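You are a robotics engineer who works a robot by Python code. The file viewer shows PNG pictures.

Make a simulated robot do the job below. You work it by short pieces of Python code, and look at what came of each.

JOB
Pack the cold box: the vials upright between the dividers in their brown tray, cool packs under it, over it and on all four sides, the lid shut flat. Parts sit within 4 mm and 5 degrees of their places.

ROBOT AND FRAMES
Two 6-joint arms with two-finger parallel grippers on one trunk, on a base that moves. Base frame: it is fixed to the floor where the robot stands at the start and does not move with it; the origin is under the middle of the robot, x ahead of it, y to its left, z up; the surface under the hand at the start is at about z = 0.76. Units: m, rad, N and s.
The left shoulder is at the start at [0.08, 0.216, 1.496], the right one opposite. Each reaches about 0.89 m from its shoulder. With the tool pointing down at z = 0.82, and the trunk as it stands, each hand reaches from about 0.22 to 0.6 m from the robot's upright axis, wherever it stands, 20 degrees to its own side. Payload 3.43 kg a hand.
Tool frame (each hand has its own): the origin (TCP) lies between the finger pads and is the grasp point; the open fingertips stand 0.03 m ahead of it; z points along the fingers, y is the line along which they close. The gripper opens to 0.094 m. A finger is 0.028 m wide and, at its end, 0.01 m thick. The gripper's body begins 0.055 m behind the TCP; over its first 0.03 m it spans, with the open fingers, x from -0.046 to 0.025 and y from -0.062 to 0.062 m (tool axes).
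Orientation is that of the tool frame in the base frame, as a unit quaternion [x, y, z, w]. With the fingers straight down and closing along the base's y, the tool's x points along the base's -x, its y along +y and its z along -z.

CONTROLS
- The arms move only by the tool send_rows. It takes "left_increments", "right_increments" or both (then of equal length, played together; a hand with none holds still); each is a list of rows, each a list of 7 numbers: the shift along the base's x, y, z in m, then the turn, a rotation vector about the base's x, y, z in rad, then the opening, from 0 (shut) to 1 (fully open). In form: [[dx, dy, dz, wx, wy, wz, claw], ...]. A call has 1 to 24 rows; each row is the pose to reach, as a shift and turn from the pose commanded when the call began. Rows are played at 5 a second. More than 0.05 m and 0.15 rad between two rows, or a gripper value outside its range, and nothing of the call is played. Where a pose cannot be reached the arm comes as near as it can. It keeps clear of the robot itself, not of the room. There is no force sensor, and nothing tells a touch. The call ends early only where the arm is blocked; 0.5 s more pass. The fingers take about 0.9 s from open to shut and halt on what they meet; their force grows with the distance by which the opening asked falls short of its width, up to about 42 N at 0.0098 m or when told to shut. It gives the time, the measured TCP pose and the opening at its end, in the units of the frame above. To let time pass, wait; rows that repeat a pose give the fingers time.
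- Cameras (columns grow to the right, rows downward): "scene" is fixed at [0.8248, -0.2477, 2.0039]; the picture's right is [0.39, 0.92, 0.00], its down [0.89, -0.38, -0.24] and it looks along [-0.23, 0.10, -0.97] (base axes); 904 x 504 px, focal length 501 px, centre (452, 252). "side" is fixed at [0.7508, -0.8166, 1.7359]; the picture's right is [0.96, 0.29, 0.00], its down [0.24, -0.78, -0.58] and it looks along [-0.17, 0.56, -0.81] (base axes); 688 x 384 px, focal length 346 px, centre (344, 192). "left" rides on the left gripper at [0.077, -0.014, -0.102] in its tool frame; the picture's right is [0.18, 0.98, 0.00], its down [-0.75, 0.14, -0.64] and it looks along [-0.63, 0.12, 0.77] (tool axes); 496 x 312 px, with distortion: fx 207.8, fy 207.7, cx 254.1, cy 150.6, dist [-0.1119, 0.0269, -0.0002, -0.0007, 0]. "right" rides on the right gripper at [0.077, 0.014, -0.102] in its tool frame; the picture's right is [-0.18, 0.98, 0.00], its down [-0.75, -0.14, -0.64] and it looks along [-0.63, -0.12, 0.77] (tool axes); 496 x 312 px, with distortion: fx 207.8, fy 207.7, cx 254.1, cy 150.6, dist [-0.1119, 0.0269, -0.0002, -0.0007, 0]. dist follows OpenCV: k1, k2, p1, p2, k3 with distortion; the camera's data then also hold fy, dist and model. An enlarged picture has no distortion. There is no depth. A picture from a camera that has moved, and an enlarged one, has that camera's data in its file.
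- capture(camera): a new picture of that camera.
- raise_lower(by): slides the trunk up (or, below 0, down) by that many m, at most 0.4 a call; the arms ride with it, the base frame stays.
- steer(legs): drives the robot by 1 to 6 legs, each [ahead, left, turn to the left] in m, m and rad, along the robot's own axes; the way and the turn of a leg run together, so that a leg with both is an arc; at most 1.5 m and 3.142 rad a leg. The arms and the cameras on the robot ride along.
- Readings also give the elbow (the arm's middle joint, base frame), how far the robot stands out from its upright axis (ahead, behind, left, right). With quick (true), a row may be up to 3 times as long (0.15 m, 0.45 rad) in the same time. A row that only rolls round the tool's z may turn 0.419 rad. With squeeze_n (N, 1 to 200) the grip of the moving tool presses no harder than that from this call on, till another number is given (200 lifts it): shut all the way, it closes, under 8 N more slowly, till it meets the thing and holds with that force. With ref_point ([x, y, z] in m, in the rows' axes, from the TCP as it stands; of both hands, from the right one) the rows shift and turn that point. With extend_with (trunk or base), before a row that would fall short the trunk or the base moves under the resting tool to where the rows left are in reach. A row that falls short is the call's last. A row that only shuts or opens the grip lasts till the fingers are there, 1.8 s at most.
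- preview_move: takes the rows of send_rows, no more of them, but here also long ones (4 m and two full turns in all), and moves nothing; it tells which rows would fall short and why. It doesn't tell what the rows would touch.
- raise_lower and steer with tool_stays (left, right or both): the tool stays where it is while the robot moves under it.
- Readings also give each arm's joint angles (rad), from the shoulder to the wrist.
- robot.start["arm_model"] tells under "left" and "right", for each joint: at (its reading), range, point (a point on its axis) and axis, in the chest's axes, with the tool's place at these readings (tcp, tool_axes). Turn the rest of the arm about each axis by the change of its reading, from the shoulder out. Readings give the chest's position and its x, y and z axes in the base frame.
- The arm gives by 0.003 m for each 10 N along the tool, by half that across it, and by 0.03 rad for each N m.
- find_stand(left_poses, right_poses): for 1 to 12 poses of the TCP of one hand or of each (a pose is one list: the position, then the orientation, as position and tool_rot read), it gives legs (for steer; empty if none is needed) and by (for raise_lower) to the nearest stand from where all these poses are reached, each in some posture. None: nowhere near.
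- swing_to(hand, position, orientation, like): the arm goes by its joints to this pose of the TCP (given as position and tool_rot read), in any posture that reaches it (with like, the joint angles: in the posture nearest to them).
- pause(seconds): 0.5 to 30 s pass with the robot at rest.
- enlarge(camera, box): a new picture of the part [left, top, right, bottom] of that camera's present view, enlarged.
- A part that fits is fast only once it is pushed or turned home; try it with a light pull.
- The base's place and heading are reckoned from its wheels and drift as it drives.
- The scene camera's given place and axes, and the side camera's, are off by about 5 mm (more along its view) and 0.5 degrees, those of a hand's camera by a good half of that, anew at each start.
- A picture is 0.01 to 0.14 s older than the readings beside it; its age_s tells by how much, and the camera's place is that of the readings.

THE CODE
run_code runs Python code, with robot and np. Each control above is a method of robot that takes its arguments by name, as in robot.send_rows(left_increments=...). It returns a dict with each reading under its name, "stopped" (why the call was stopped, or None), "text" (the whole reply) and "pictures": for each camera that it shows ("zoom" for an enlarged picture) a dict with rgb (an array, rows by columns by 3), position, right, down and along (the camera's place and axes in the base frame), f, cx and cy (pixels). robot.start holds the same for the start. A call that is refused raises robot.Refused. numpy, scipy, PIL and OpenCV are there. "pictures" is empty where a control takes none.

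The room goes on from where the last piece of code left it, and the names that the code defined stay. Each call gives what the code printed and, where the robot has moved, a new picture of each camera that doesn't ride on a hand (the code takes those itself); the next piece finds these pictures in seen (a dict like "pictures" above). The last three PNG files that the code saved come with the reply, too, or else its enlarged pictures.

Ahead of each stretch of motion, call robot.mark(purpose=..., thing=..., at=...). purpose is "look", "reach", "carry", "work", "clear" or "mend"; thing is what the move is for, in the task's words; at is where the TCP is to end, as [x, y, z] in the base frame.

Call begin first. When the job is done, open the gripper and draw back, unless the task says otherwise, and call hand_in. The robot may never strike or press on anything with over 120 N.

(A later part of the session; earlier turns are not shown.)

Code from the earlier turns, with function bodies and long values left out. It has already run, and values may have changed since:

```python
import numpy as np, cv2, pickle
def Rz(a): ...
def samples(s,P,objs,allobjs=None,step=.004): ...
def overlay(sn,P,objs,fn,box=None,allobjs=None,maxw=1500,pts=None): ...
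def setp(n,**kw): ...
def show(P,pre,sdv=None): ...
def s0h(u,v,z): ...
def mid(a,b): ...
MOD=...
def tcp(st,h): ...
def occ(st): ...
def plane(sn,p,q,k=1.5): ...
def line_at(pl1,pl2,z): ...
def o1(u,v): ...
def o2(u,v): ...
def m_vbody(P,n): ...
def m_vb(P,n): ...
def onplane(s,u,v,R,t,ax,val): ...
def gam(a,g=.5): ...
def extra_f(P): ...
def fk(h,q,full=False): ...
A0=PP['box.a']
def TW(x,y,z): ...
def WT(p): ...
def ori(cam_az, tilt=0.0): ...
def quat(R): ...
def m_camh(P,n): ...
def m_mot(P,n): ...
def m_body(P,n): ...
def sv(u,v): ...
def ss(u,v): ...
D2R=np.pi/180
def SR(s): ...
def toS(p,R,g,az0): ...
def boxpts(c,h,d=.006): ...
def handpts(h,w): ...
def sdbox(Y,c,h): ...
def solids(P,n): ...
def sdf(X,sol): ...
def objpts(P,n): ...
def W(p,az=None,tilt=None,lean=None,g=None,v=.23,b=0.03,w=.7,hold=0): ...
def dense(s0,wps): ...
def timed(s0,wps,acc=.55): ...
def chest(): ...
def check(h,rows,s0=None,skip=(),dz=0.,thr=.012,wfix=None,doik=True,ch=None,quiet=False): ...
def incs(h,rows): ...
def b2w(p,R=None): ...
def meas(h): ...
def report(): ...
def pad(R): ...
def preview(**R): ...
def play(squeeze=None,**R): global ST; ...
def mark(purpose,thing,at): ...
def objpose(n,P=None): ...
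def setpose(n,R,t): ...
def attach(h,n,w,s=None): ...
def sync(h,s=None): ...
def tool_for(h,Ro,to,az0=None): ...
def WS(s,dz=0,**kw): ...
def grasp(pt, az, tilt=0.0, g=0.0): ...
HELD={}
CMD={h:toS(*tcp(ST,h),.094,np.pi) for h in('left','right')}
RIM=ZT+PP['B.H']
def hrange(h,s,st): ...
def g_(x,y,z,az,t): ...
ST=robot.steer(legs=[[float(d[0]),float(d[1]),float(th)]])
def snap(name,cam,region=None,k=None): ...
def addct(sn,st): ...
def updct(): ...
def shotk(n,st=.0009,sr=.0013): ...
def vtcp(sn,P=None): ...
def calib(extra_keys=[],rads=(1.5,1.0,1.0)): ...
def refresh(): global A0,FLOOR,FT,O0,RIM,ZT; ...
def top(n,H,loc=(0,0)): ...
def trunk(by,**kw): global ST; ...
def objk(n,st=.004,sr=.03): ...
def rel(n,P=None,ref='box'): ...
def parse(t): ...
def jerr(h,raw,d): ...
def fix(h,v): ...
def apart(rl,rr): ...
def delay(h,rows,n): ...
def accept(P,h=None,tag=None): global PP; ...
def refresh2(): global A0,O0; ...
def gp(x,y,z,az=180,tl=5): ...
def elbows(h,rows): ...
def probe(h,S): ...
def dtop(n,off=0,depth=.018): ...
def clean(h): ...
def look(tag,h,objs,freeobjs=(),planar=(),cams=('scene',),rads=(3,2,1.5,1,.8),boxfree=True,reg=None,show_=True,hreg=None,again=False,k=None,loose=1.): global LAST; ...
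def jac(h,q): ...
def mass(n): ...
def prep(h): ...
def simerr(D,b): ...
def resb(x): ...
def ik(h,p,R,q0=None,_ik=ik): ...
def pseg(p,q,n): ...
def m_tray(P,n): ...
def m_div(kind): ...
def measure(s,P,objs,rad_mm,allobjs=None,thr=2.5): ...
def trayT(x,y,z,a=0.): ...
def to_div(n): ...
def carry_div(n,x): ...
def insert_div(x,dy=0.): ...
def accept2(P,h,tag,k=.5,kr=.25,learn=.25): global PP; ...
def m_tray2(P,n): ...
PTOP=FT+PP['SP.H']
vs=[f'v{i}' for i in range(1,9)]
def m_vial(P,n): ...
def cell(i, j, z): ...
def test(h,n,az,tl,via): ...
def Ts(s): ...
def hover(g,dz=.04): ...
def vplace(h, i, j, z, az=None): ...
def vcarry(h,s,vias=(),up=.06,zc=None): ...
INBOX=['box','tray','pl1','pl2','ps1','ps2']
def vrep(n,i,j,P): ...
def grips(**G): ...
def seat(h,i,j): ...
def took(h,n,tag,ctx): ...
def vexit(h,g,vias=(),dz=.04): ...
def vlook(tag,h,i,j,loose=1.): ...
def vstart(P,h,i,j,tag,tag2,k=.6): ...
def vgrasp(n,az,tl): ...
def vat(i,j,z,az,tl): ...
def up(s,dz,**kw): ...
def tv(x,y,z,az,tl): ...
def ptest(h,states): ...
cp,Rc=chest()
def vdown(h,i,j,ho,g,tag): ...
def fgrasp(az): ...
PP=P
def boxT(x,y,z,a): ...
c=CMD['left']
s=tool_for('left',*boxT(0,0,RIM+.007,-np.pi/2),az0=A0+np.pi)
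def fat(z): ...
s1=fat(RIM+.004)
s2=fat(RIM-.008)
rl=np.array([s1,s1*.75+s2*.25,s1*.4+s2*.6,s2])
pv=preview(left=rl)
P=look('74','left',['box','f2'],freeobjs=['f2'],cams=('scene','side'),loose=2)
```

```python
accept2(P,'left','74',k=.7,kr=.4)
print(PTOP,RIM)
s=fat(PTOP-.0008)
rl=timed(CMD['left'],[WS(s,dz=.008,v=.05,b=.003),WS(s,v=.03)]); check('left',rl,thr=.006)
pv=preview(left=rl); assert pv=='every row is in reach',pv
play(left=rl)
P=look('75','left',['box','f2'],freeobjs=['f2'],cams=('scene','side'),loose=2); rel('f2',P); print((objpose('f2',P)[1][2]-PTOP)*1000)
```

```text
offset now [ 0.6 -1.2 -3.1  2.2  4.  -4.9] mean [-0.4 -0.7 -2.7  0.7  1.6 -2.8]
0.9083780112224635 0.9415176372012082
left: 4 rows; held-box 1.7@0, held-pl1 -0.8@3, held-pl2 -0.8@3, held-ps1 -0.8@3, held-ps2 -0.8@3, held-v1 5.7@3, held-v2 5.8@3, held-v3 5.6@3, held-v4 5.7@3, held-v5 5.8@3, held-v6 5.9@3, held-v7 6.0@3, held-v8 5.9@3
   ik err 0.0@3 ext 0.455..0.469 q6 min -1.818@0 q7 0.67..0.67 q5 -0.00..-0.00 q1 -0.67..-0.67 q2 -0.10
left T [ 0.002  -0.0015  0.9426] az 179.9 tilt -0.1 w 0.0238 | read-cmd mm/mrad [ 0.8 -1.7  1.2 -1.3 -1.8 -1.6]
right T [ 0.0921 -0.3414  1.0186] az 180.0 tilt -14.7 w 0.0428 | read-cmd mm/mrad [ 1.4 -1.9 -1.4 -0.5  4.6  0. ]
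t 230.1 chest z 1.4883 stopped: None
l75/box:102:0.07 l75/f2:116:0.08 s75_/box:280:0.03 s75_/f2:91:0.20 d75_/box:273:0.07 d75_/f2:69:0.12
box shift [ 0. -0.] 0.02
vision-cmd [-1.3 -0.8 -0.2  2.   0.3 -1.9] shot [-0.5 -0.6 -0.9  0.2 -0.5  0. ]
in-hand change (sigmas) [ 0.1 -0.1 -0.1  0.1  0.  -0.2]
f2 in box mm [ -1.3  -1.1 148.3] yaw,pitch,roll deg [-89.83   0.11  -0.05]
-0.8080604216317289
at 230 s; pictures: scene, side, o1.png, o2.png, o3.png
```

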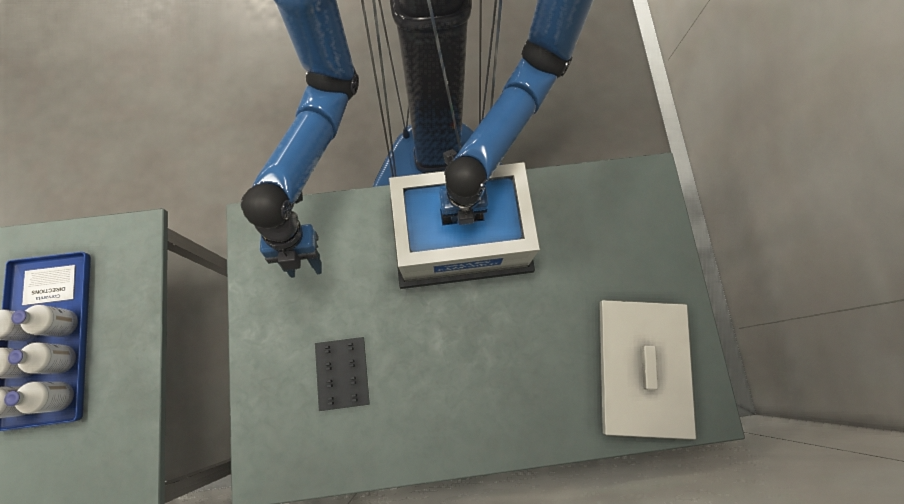

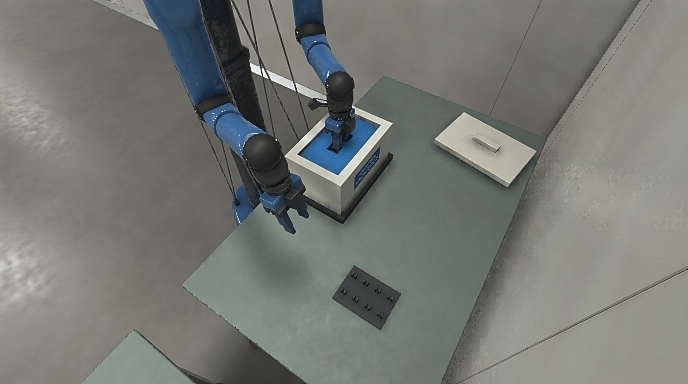

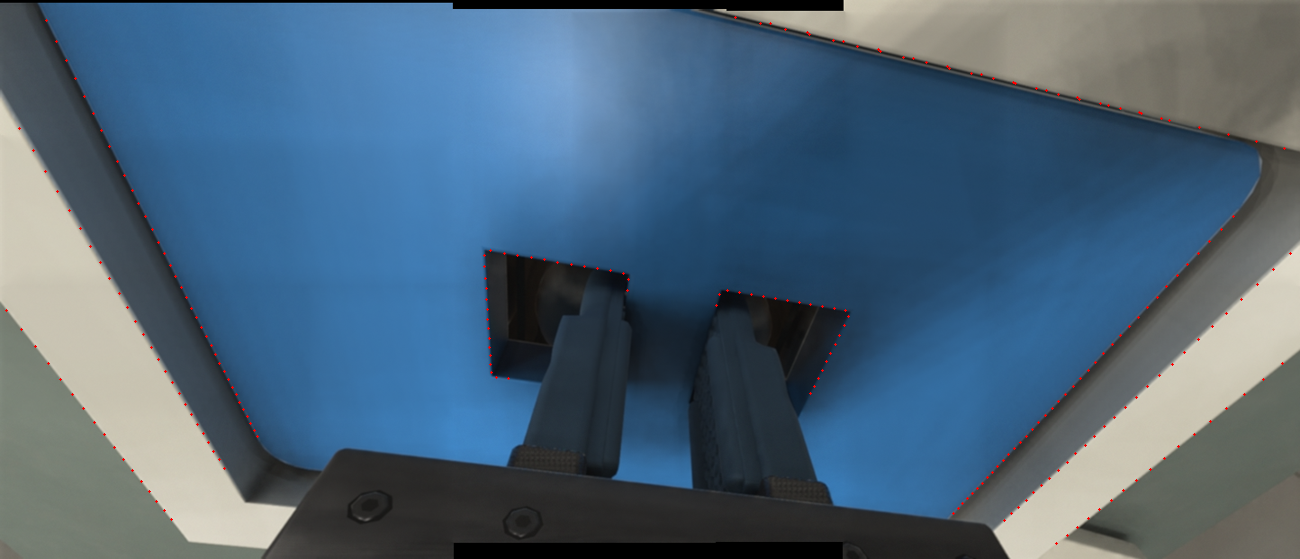

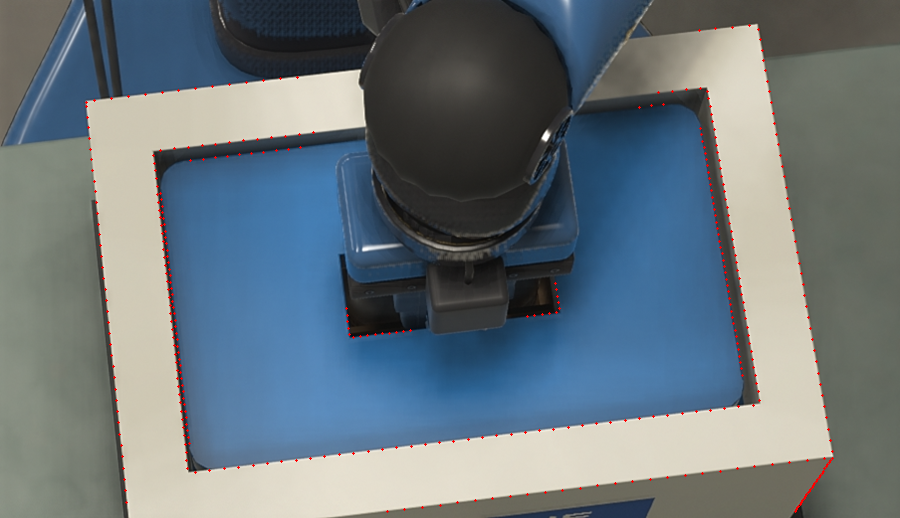

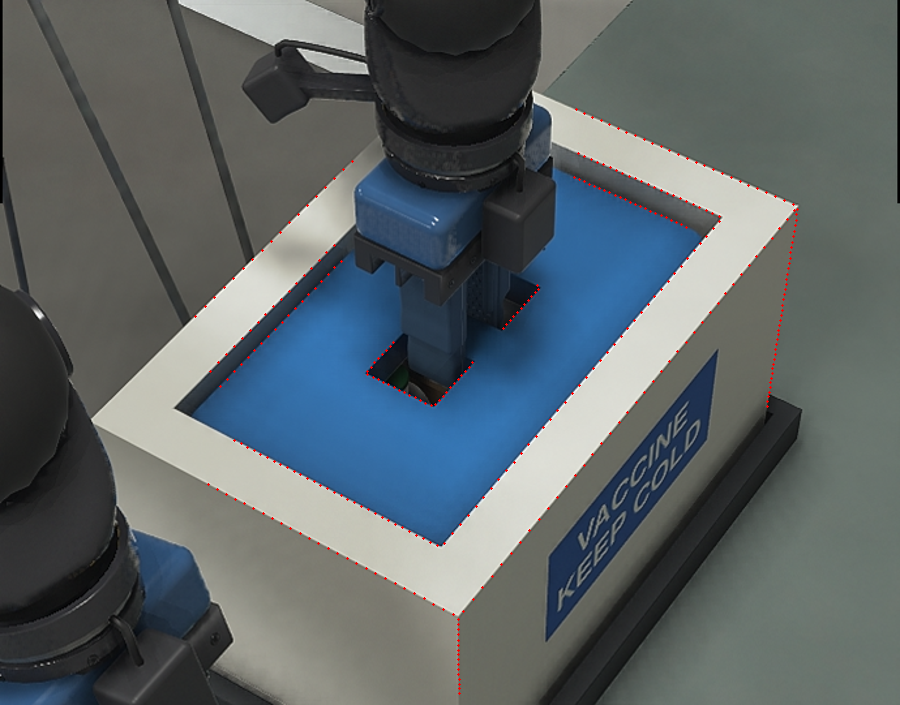

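```python
accept2(P,'left','75',k=.3,kr=.3,learn=.1)
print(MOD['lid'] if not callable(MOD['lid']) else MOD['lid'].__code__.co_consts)
print({k:round(float(v),4) for k,v in PP.items() if k.startswith('lid') or k.startswith('L')})
try:
    pts=objpts('lid',PP); R,t=objpose('lid'); L=(pts-t)@R; print(L.min(0),L.max(0))
except Exception as e: print(e)
print(np.round(WT(objpose('lid')[1])*1000,1),(PP['lid.a']-A0)/D2R)
ly=(PP['lid.a']-A0)/D2R
def reach(h,s,chz):
    c=cp.copy(); c[2]=chz; q,e=ik(h,(s[:3]-c)@Rc,Rc.T@SR(s),None); el=fk(h,q,True)[2][3]; return 'q4 %.2f q6 %.2f q7 %.2f el(%.2f,%.2f) e%.0f'%(q[3],q[5],q[6],el[0],el[1],e*1000)
for tl in(-20,-25,-30,-35):
    g=grasp(top('lid',.034+.009),A0+(ly+180)*D2R,tl*D2R,.06)
    print(tl,[ (z,reach('left',g,z)) for z in(1.32,1.36,1.40,1.44)])
    for az in (90,270):
        p=grasp(TW(0,0,RIM-.012+.034+.009),A0+az*D2R,tl*D2R,0)
        print('   place',az,[(z,reach('left',up(p,.035),z)) for z in(1.36,1.40,1.44,1.488)])
```

```text
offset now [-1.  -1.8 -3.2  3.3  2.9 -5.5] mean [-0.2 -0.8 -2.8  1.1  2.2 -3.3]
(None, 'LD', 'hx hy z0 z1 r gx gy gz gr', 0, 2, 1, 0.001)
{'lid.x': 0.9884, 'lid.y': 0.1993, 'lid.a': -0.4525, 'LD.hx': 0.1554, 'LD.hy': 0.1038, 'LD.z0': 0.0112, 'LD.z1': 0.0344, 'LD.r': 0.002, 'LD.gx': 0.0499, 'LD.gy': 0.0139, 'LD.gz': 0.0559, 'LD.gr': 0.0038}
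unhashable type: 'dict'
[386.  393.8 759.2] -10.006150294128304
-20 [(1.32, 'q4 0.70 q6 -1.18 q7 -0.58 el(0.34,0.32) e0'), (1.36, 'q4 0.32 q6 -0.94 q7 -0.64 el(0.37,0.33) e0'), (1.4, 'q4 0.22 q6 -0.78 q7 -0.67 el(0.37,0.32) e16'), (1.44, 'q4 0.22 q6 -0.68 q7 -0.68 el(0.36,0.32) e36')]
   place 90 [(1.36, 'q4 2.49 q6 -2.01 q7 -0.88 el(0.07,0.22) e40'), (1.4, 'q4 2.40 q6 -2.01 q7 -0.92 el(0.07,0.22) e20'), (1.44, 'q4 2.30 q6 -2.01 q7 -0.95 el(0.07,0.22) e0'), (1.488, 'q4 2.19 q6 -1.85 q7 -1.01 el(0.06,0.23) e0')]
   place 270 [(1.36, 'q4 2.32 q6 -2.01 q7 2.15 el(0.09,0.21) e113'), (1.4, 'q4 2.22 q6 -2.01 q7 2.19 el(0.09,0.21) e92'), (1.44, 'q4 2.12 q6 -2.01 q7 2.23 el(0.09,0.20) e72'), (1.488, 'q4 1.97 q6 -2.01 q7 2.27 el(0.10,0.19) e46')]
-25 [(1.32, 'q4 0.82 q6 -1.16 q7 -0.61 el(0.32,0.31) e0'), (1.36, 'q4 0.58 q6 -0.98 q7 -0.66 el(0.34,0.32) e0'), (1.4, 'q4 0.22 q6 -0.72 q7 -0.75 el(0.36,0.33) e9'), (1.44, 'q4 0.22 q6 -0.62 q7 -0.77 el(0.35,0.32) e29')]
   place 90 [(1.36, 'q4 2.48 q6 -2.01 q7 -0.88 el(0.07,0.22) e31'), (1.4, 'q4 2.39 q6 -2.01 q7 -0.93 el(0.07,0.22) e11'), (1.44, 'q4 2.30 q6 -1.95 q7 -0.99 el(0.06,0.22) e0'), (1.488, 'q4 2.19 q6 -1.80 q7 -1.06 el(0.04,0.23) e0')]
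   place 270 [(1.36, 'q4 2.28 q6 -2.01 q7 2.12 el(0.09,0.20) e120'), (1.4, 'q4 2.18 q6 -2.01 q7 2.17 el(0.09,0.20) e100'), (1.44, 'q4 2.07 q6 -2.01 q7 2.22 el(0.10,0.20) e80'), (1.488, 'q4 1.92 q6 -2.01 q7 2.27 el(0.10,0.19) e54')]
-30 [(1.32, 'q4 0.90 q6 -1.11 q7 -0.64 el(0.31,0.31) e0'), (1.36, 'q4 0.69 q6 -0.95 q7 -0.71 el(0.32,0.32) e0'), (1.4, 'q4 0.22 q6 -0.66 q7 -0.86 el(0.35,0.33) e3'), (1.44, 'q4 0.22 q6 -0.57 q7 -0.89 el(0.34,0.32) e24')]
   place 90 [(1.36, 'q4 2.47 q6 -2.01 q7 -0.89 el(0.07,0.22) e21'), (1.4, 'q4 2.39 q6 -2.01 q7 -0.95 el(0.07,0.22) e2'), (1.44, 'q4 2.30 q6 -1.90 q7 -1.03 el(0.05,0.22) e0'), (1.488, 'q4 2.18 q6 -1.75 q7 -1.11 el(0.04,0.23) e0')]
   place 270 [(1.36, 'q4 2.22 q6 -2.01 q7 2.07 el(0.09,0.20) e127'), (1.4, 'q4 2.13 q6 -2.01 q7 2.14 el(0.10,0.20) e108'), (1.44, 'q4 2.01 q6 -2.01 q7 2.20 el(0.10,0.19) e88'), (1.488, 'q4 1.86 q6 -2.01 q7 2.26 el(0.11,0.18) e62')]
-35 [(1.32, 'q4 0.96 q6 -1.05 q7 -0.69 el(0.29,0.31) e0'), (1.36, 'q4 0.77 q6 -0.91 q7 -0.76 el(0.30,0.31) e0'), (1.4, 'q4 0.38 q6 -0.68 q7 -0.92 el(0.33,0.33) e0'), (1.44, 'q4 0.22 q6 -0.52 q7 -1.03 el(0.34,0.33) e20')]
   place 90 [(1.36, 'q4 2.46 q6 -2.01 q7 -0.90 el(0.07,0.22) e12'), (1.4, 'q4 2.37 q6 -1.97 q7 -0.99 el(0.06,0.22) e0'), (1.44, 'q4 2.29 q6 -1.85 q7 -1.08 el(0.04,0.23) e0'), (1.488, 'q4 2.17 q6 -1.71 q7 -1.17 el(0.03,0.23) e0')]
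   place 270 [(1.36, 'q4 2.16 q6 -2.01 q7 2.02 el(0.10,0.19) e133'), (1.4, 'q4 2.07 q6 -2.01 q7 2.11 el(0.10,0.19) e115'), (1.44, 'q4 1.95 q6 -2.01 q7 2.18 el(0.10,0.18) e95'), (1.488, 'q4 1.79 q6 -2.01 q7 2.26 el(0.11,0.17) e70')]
at 230 s; pictures: none, as the robot has not moved
```

```python
TL=-22; DT=.153
gl=grasp(top('lid',PP['LD.z1']+.008),A0+(ly+180)*D2R,TL*D2R,.054)
c=CMD['left'].copy(); c[6]=.04
hv=up(gl,DT+.03); print(Ts(hv))
rl=timed(c,[W(c[:3]+[0,0,.03],v=.15,b=.01),W(np.r_[c[:2],1.003],b=.035),WS(hv,g=.054,v=.24)])
pv=preview(left=rl); print(pv,len(rl)); assert pv=='every row is in reach'
mark('clear','top cool pack',up(c,.05)[:3])
grips(left=.04)
HELD.pop('left'); refresh2()
check('left',rl)
mark('reach','lid',gl[:3])
play(left=rl)
P=look('76',None,['box','f2'],freeobjs=['f2'],cams=('scene','side')); rel('f2',P); print((objpose('f2',P)[1][2]-PTOP)*1000,(RIM-objpose('f2',P)[1][2]-PP['F.H'])*1000)
```

```text
[ 375.   395.7 1012.4  170.   -22.     0.    54. ]
every row is in reach 15
left T [ 0.0022 -0.0018  0.9427] az 179.9 tilt -0.2 w 0.0395 | read-cmd mm/mrad [ 1.7 -2.   1.2 -1.8 -4.   0.4]
right T [ 0.0915 -0.3415  1.0187] az 180.0 tilt -14.9 w 0.0428 | read-cmd mm/mrad [ 0.9 -1.9 -1.3 -0.5  2.6 -0.2]
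t 230.6 chest z 1.4884 stopped: None
left: 15 rows; tip-f2 4.4@0
   ik err 0.0@11 ext 0.426..0.654 q6 min -1.933@2 q7 -0.58..0.68 q5 -0.03..0.21 q1 -0.67..0.37 q2 -0.09
left T [0.3755 0.3965 1.0128] az 169.8 tilt -22.1 w 0.0535 | read-cmd mm/mrad [ 0.7  0.6  0.4 -3.9 -1.8  4.9]
right T [ 0.0916 -0.3414  1.0187] az 180.0 tilt -14.7 w 0.0428 | read-cmd mm/mrad [ 1.  -1.8 -1.3 -0.5  4.6  0. ]
t 234.1 chest z 1.4883 stopped: None
s76_/box:327:0.03 s76_/f2:172:0.06 d76_/box:336:0.07 d76_/f2:139:0.07
box shift [-0.  0.] -0.0
f2 in box mm [ -1.1  -1.2 148. ] yaw,pitch,roll deg [-90.     0.1   -0.14]
-1.158133934034189 13.816398742193508
at 234 s; pictures: scene, side, o1.png, o2.png
```

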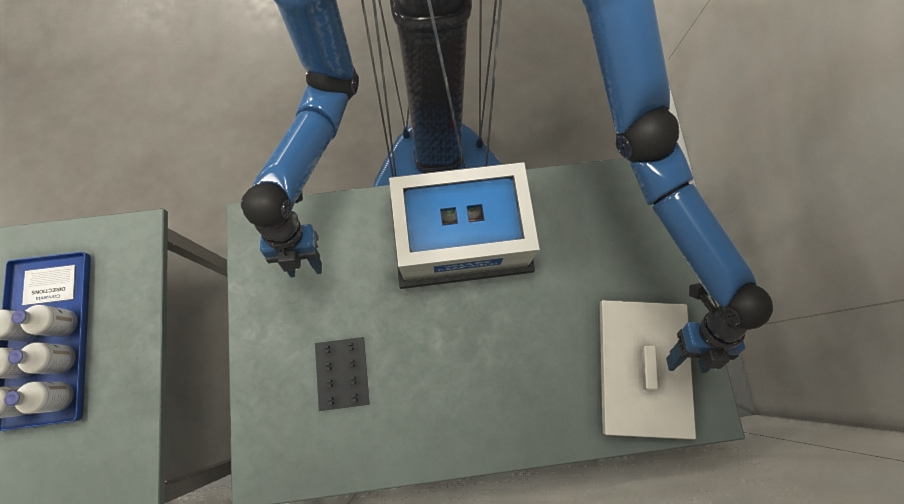

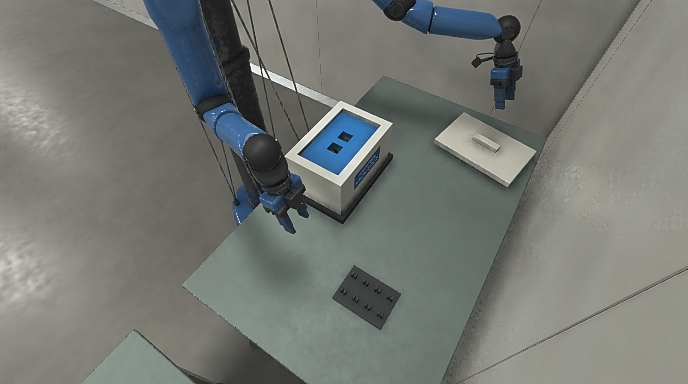

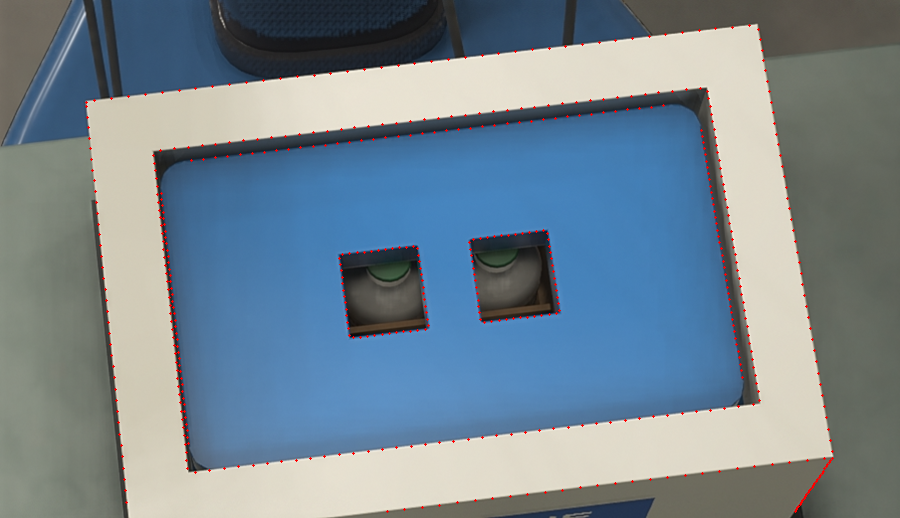

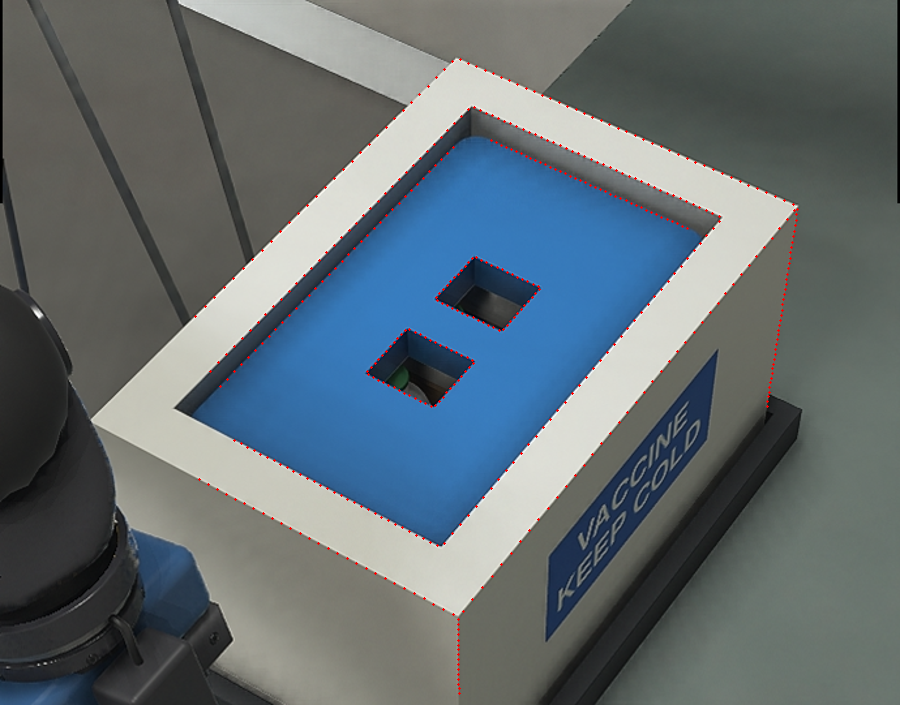

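```python
PP=P; refresh2()
for h in('left','right'): print(h,np.round(WT(np.array(ST[h+'_elbow'])),3),Ts(CMD[h]))
assert min(ST['left_elbow'][2],ST['right_elbow'][2])-DT>.95
trunk(-DT)
P=look('77','left',['lid','table'],planar=['lid'],cams=('scene','side'),reg={'scene':(580,285,750,450),'side':(425,100,545,195)},boxfree=False); rel('lid',P); rel('lid')
```

```text
left [0.007 0.298 1.247] [ 375.   395.7 1012.4  170.   -22.     0.    54. ]
right [-0.247 -0.236  1.121] [  90.2 -340.  1020.   180.   -15.     0.    44. ]
left T [0.3744 0.3974 0.8615] az 169.7 tilt -22.2 w 0.0535 | read-cmd mm/mrad [-0.1  1.8  2.1 -4.4 -3.3  2.3]
right T [ 0.0916 -0.3427  0.8658] az 180.0 tilt -14.9 w 0.0428 | read-cmd mm/mrad [ 0.6 -3.  -1.2 -0.5  2.6 -0.2]
t 236.4 chest z 1.3355 stopped: None
l77/lid:95:0.05 l77/table:18:0.18 s77_/lid:150:0.08 s77_/table:16:0.12 d77_/lid:174:0.10 d77_/table:26:0.15
vision-cmd [ 0.3  1.9  1.2 -5.9 -2.4  1.8] shot [-1.3  0.2  0.  -0.2 -0.1 -0.1]
lid in box mm [386.  393.8   0. ] yaw,pitch,roll deg [-10.03   0.     0.  ]
lid in box mm [386.  393.8   0. ] yaw,pitch,roll deg [-10.   0.   0.]
at 236 s; pictures: scene, side, o1.png, o2.png, o3.png
```

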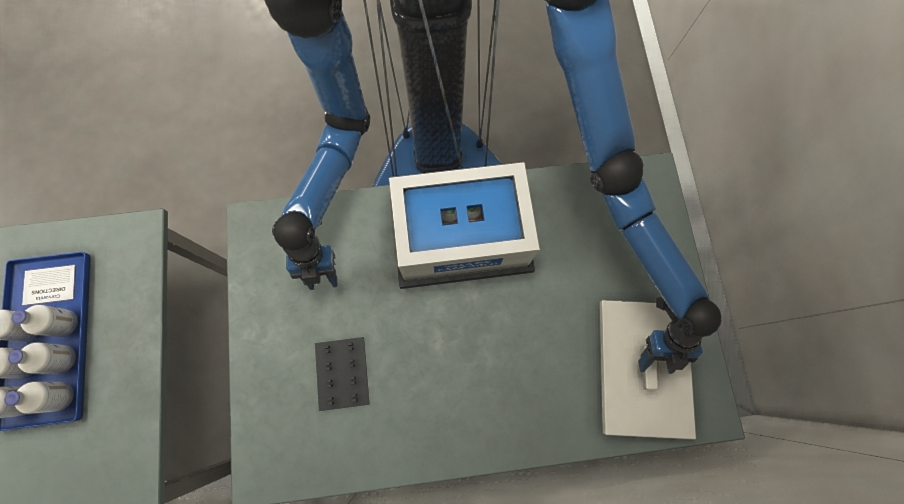

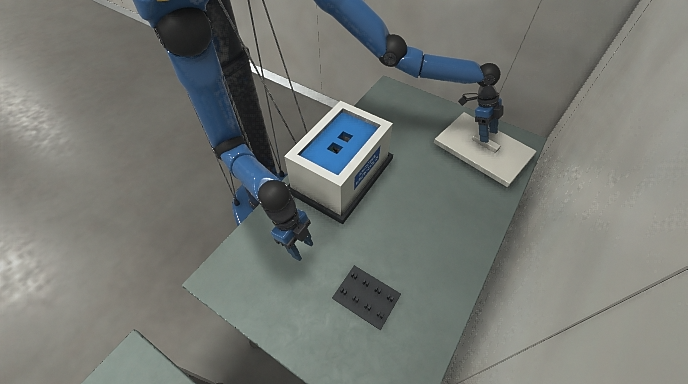

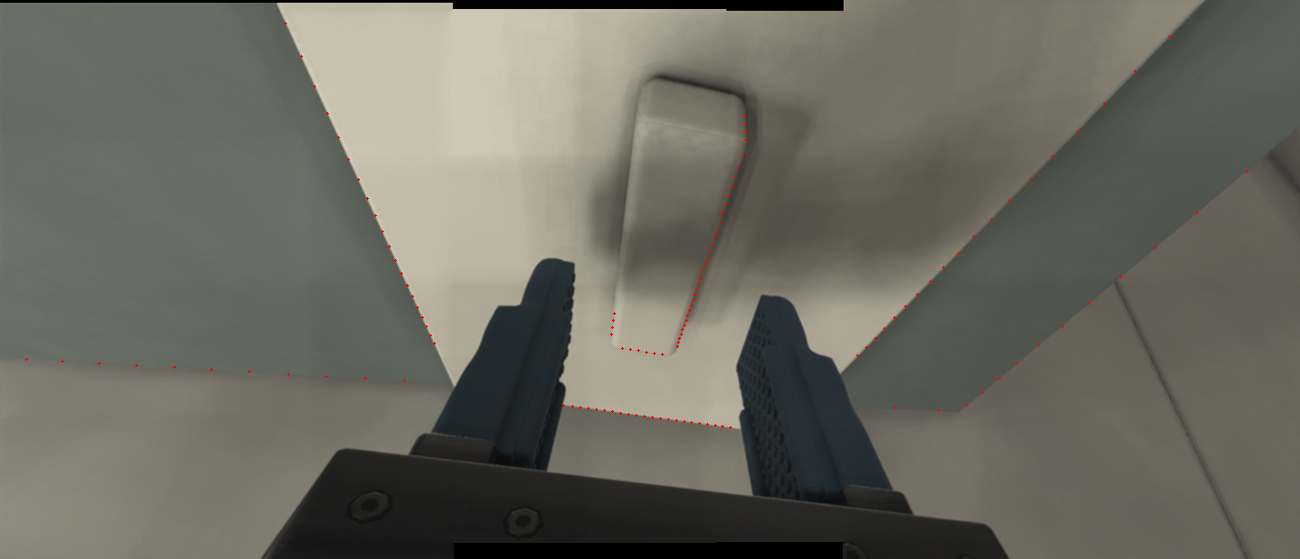

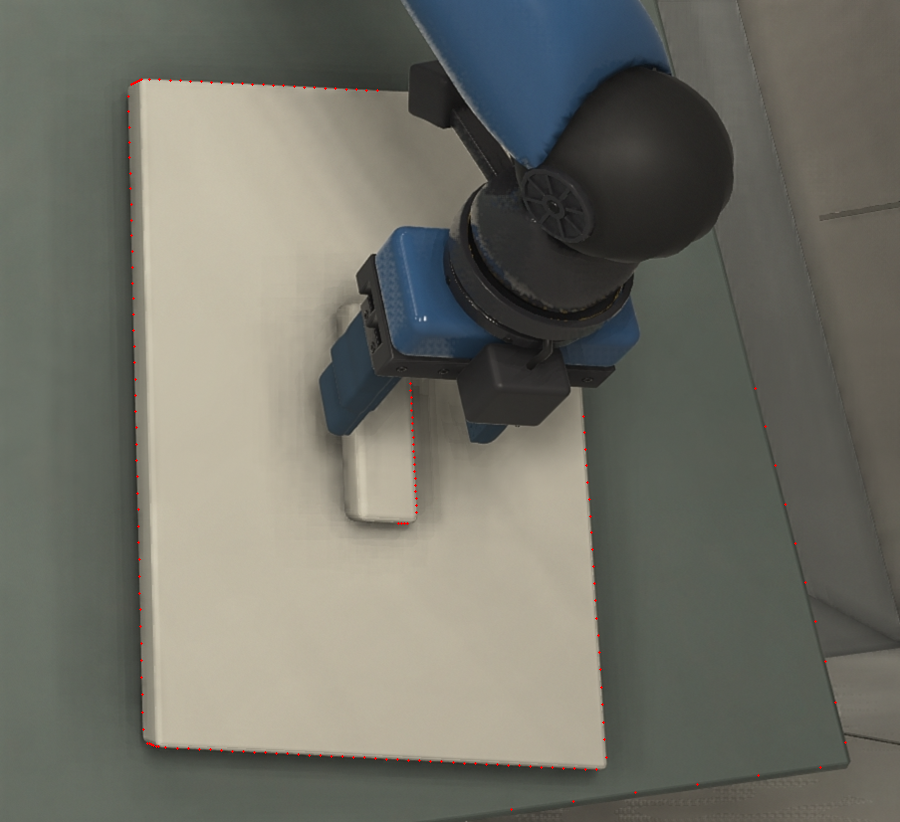

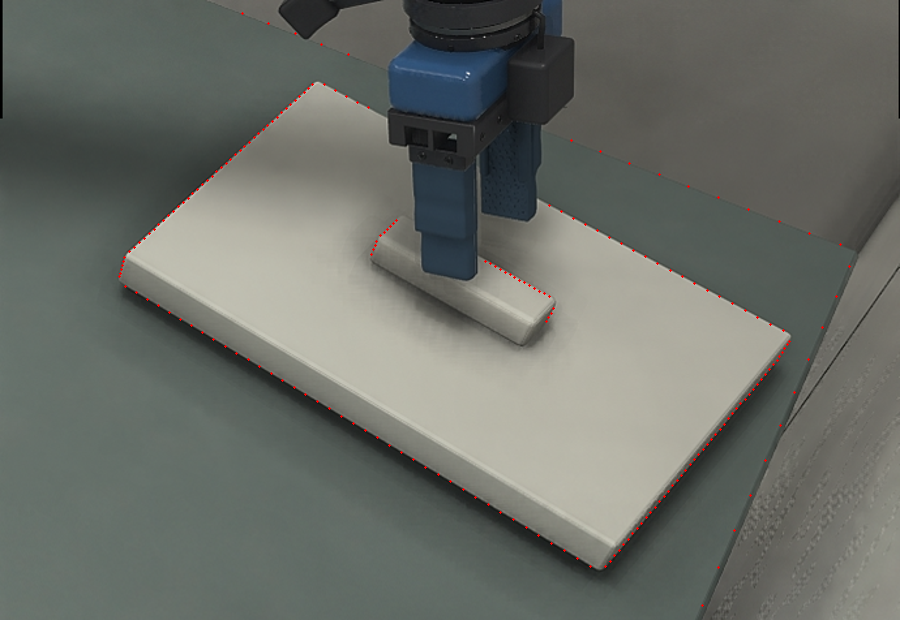

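```python
accept2(P,'left','77',k=.75,kr=.6,learn=.0)
ly=(PP['lid.a']-A0)/D2R
gl=grasp(top('lid',PP['LD.z1']+.008,(.0025,0)),A0+(ly+180)*D2R,TL*D2R,.054)
rl=timed(CMD['left'],[WS(gl,v=.08)]); check('left',rl)
pv=preview(left=rl); assert pv=='every row is in reach',pv
play(left=rl); grips(left=0.)
P=look('78','left',['lid','table'],planar=['lid'],cams=('scene','side'),reg={'scene':(580,285,750,450),'side':(425,100,545,195)},boxfree=False); rel('lid',P)
accept2(P,'left','78',k=0,kr=0,learn=.0); attach('left','lid',ST['left_gripper_width'],vtcp('l78')); print(HELD['left']['t']*1000); clean('left'); print(HELD['left']['t']*1000)
```

```text
offset now [-0.2  0.7 -1.8 -4.1 -0.  -2.2] mean [-0.3 -0.9 -2.9  1.3  2.3 -3.5]
left: 3 rows; tip-lid 2.7@2
   ik err 0.0@1 ext 0.658..0.669 q6 min -1.196@0 q7 -0.61..-0.59 q5 0.21..0.22 q1 0.37..0.37 q2 0.75
left T [0.3781 0.3959 0.8297] az 169.9 tilt -22.1 w 0.0535 | read-cmd mm/mrad [ 0.8  0.3  0.3 -0.5 -1.7 -2.9]
right T [ 0.0916 -0.3427  0.8654] az 180.0 tilt -14.7 w 0.0428 | read-cmd mm/mrad [ 0.6 -3.  -1.6 -0.5  4.6  0. ]
t 237.6 chest z 1.3354 stopped: None
left T [0.3786 0.396  0.8302] az 169.9 tilt -22.1 w 0.0269 | read-cmd mm/mrad [ 1.3  0.3  0.8 -0.5 -1.7 -2.9]
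right T [ 0.0915 -0.3427  0.8653] az 180.0 tilt -14.9 w 0.0428 | read-cmd mm/mrad [ 0.5 -3.  -1.7 -0.5  2.6 -0.2]
t 238.6 chest z 1.3355 stopped: None
l78/lid:84:0.07 l78/table:22:0.23 s78_/lid:138:0.07 s78_/table:17:0.12 d78_/lid:172:0.10 d78_/table:26:0.16
vision-cmd [ 0.4  0.7  0.9 -0.8 -1.  -3.8] shot [ 0.7 -0.1  0.1 -0.   0.9  1.2]
lid in box mm [386.3 394.9   0. ] yaw,pitch,roll deg [-10.04   0.     0.  ]
offset now [ 0.2  1.1 -1.1 -2.7 -0.1 -6.5] mean [-0.3 -0.9 -2.9  1.3  2.3 -3.5]
[18.612  -0.031  69.2385]
[18.6121  0.     69.2388]
at 239 s; pictures: scene, side, o1.png, o2.png, o3.png
```

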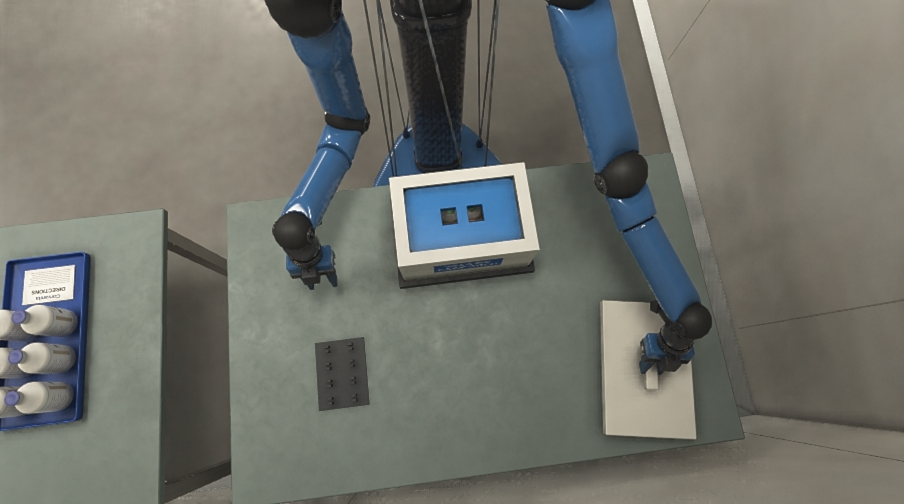

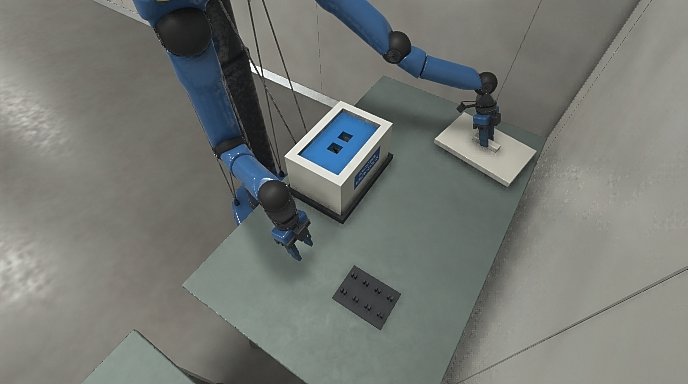

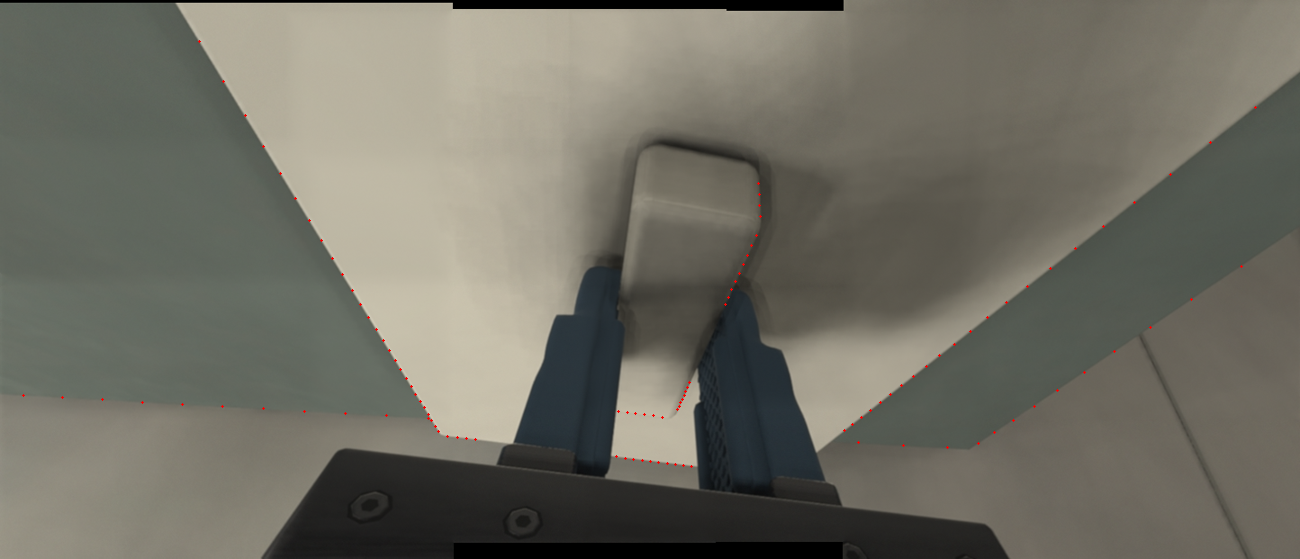

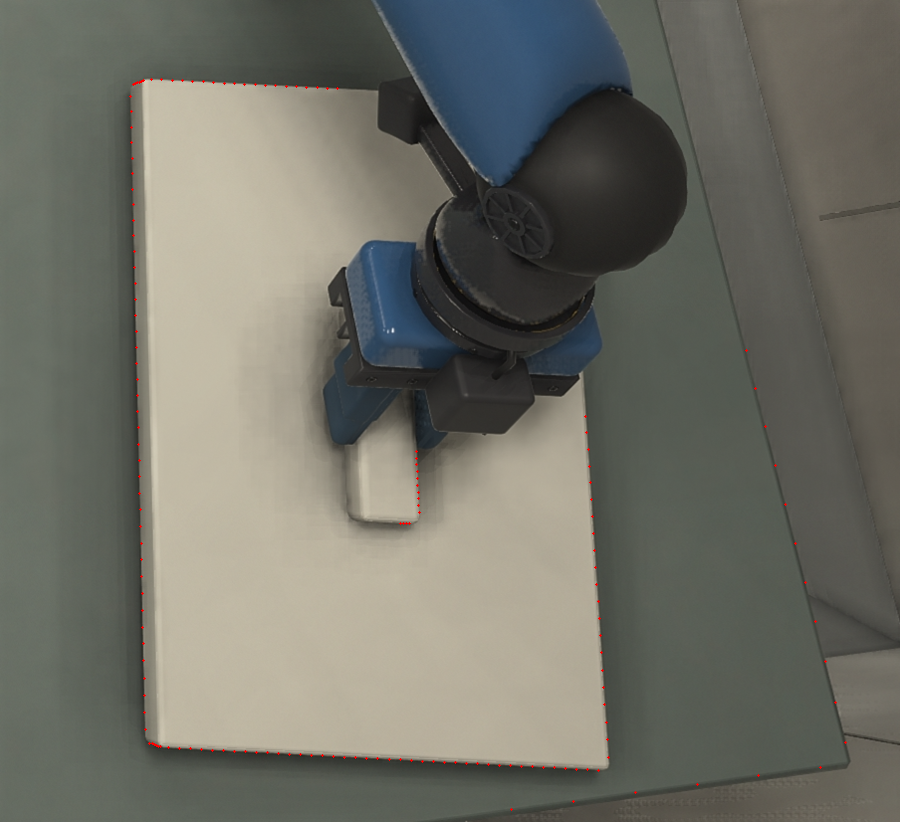

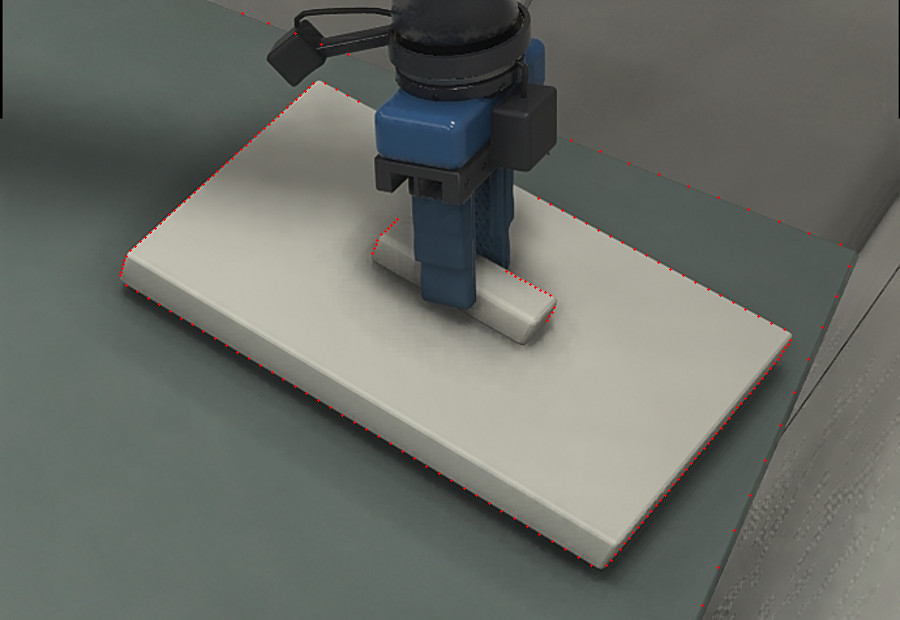

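```python
def lat(z,x=0,y=0):
    s=tool_for('left',*boxT(x,y,z,-np.pi/2),az0=A0+np.pi/2); s[6]=0; return s
ZL=RIM-PP['LD.z0']   # lid origin height when shut
mark('carry','lid',lat(ZL)[:3])
trunk(.15)
P=look('79','left',['lid','table'],freeobjs=['lid'],cams=('scene','side'),reg={'scene':(590,290,780,470),'side':(430,70,570,180)},boxfree=False,rads=(6,4,3,2,1.5,1,.8),loose=2); rel('lid',P)
```

```text
left T [0.3793 0.3955 0.9809] az 169.9 tilt -22.1 w 0.0269 | read-cmd mm/mrad [ 1.9  0.9  2.3 -3.8 -3.1 -2.1]
right T [ 0.0926 -0.3415  1.0152] az 180.0 tilt -14.7 w 0.0428 | read-cmd mm/mrad [ 1.9 -2.2 -1.8 -0.5  4.6  0. ]
t 241.0 chest z 1.4852 stopped: None
l79/lid:84:0.07 l79/table:5:0.59 s79_/lid:131:0.13 s79_/table:18:0.22 d79_/lid:172:0.14 d79_/table:14:0.34
vision-cmd [ 0.5  2.   0.9 -3.8 -2.2 -2.3] shot [ 0.   0.8  0.1 -0.5  0.3  0.2]
in-hand change (sigmas) [-0.   0.2  0.   0.7  0.  -0.2]
lid in box mm [386.3 394.8 149.1] yaw,pitch,roll deg [-10.02   0.01  -0.07]
at 241 s; pictures: scene, side, o1.png, o2.png, o3.png
```

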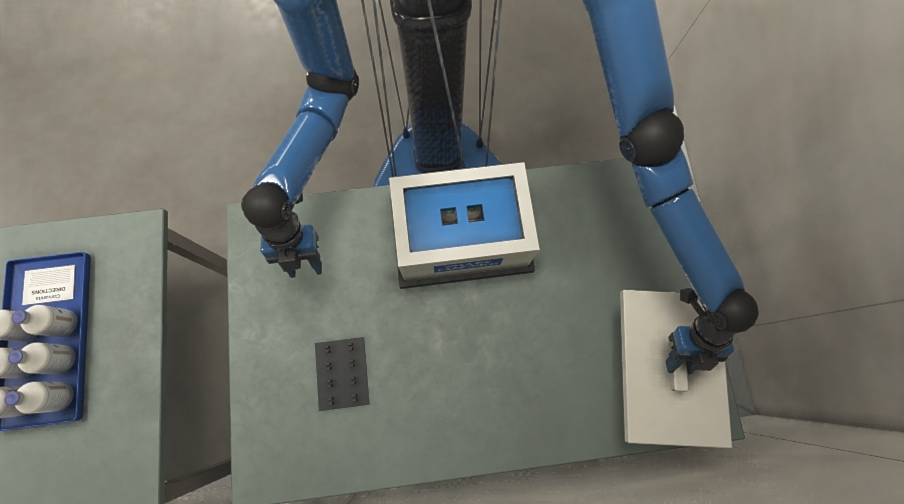

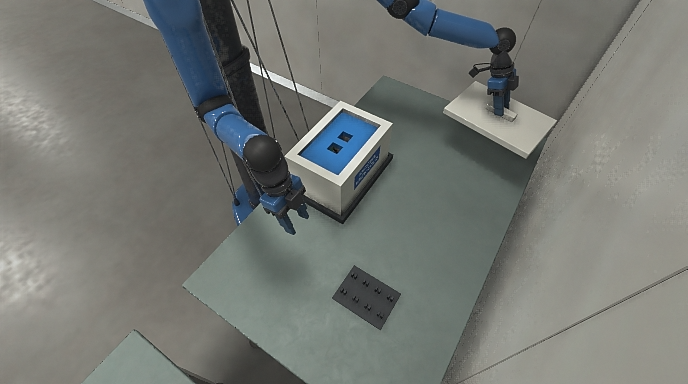

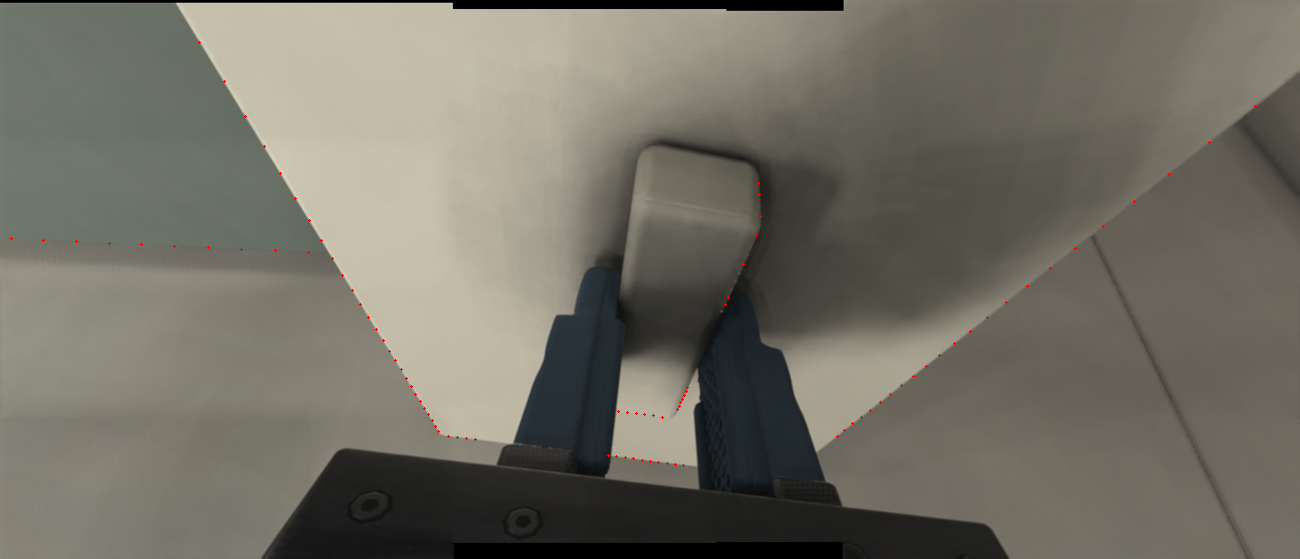

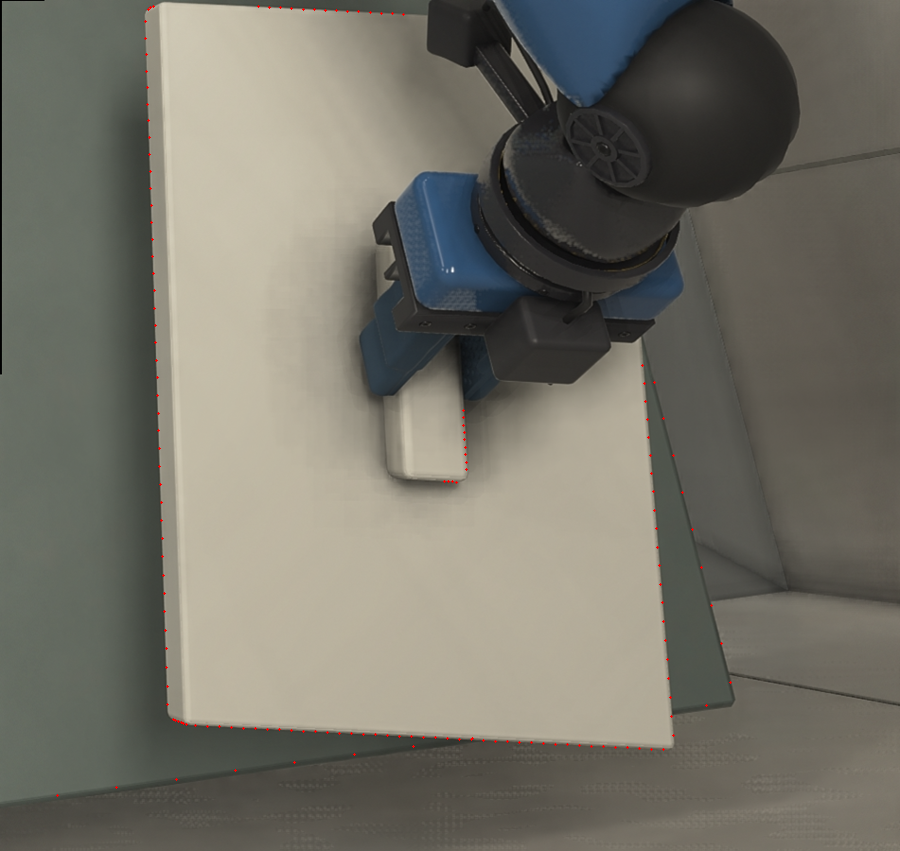

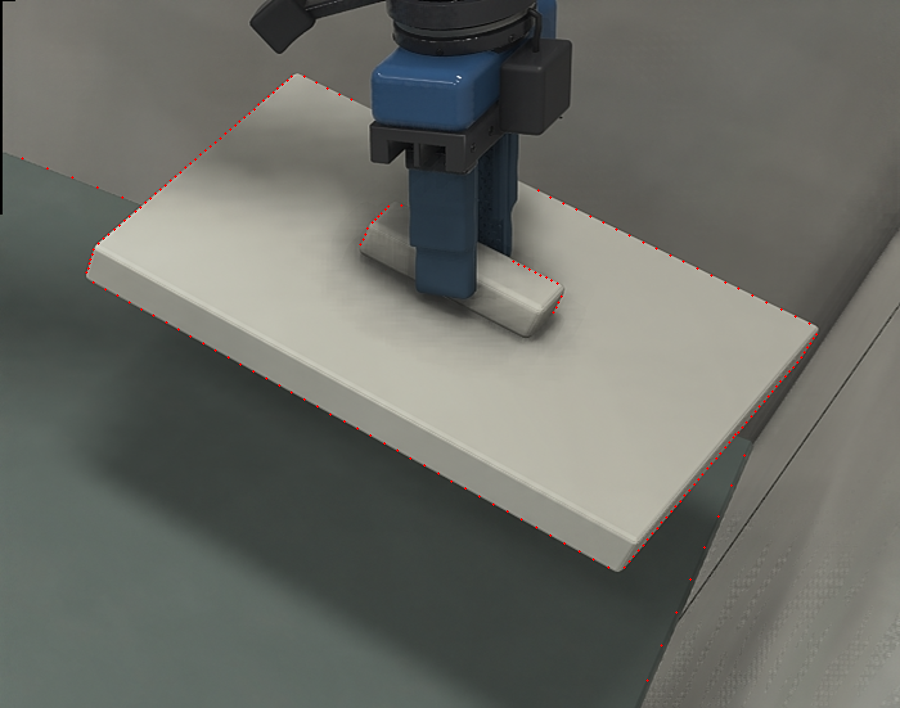

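```python
accept2(P,'left','79',k=0,kr=0,learn=.0); clean('left')
s=lat(RIM+.006); c=CMD['left']; print(Ts(c),Ts(s))
zc=s[2]+.022
rl=timed(c,[W(np.r_[TW(.325,.34,0)[:2],zc],az=c[3]-8*D2R,b=.04,v=.2),W(np.r_[s[:2],zc],az=s[3],tilt=s[4],lean=s[5],b=.012,v=.2),WS(s,v=.045)])
check('left',rl,thr=.025); print(elbows('left',rl)[:,:2].round(3).T); print(preview(left=rl)); print(np.array([Ts(x) for x in rl]))
```

```text
offset now [ 0.2  1.1 -1.9 -2.5  0.1 -5.8] mean [-0.3 -0.9 -2.9  1.3  2.3 -3.5]
[377.7  394.2  978.6  170.2  -21.9   -0.05   0.  ] [   0.     8.8 1018.7   90.   -22.1    0.     0. ]
left: 18 rows; held-box 6.2@17, held-f2 19.4@17
   ik err 0.0@14 ext 0.378..0.662 q6 min -1.858@13 q7 -1.04..-0.60 q5 0.21..0.37 q1 -0.42..0.36 q2 -0.19
[[0.334 0.311 0.289 0.267 0.245 0.222 0.2   0.179 0.158 0.137 0.117 0.099 0.082 0.069 0.059 0.054 0.051 0.049]
 [0.312 0.3   0.288 0.276 0.264 0.253 0.243 0.234 0.226 0.22  0.216 0.215 0.215 0.218 0.223 0.227 0.228 0.229]]
every row is in reach
[[ 372.3   388.6   985.    169.3   -21.9    -0.05    0.  ]
 [ 356.2   372.1  1003.9   166.9   -21.9    -0.05    0.  ]
 [ 335.    350.3  1026.8   163.5   -21.9    -0.05    0.  ]
 [ 310.    324.7  1039.3   158.7   -21.9    -0.04    0.  ]
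 [ 283.3   297.5  1040.7   152.9   -21.9    -0.04    0.  ]
 [ 256.6   270.3  1040.7   147.    -21.9    -0.04    0.  ]
 [ 229.9   243.1  1040.7   141.    -22.     -0.03    0.  ]
 [ 203.2   215.9  1040.7   135.1   -22.     -0.03    0.  ]
 [ 176.5   188.7  1040.7   129.2   -22.     -0.02    0.  ]
 [ 149.8   161.5  1040.7   123.3   -22.     -0.02    0.  ]
 [ 123.1   134.3  1040.7   117.3   -22.     -0.02    0.  ]
 [  96.4   107.1  1040.7   111.4   -22.     -0.01    0.  ]
 [  69.8    79.9  1040.7   105.5   -22.     -0.01    0.  ]
 [  43.1    52.7  1040.7    99.6   -22.     -0.01    0.  ]
 [  16.7    25.8  1040.7    93.7   -22.     -0.      0.  ]
 [   0.7     9.5  1035.     90.1   -22.1    -0.      0.  ]
 [   0.      8.8  1025.5    90.    -22.1     0.      0.  ]
 [   0.      8.8  1018.7    90.    -22.1     0.      0.  ]]
at 241 s; pictures: scene, side
```

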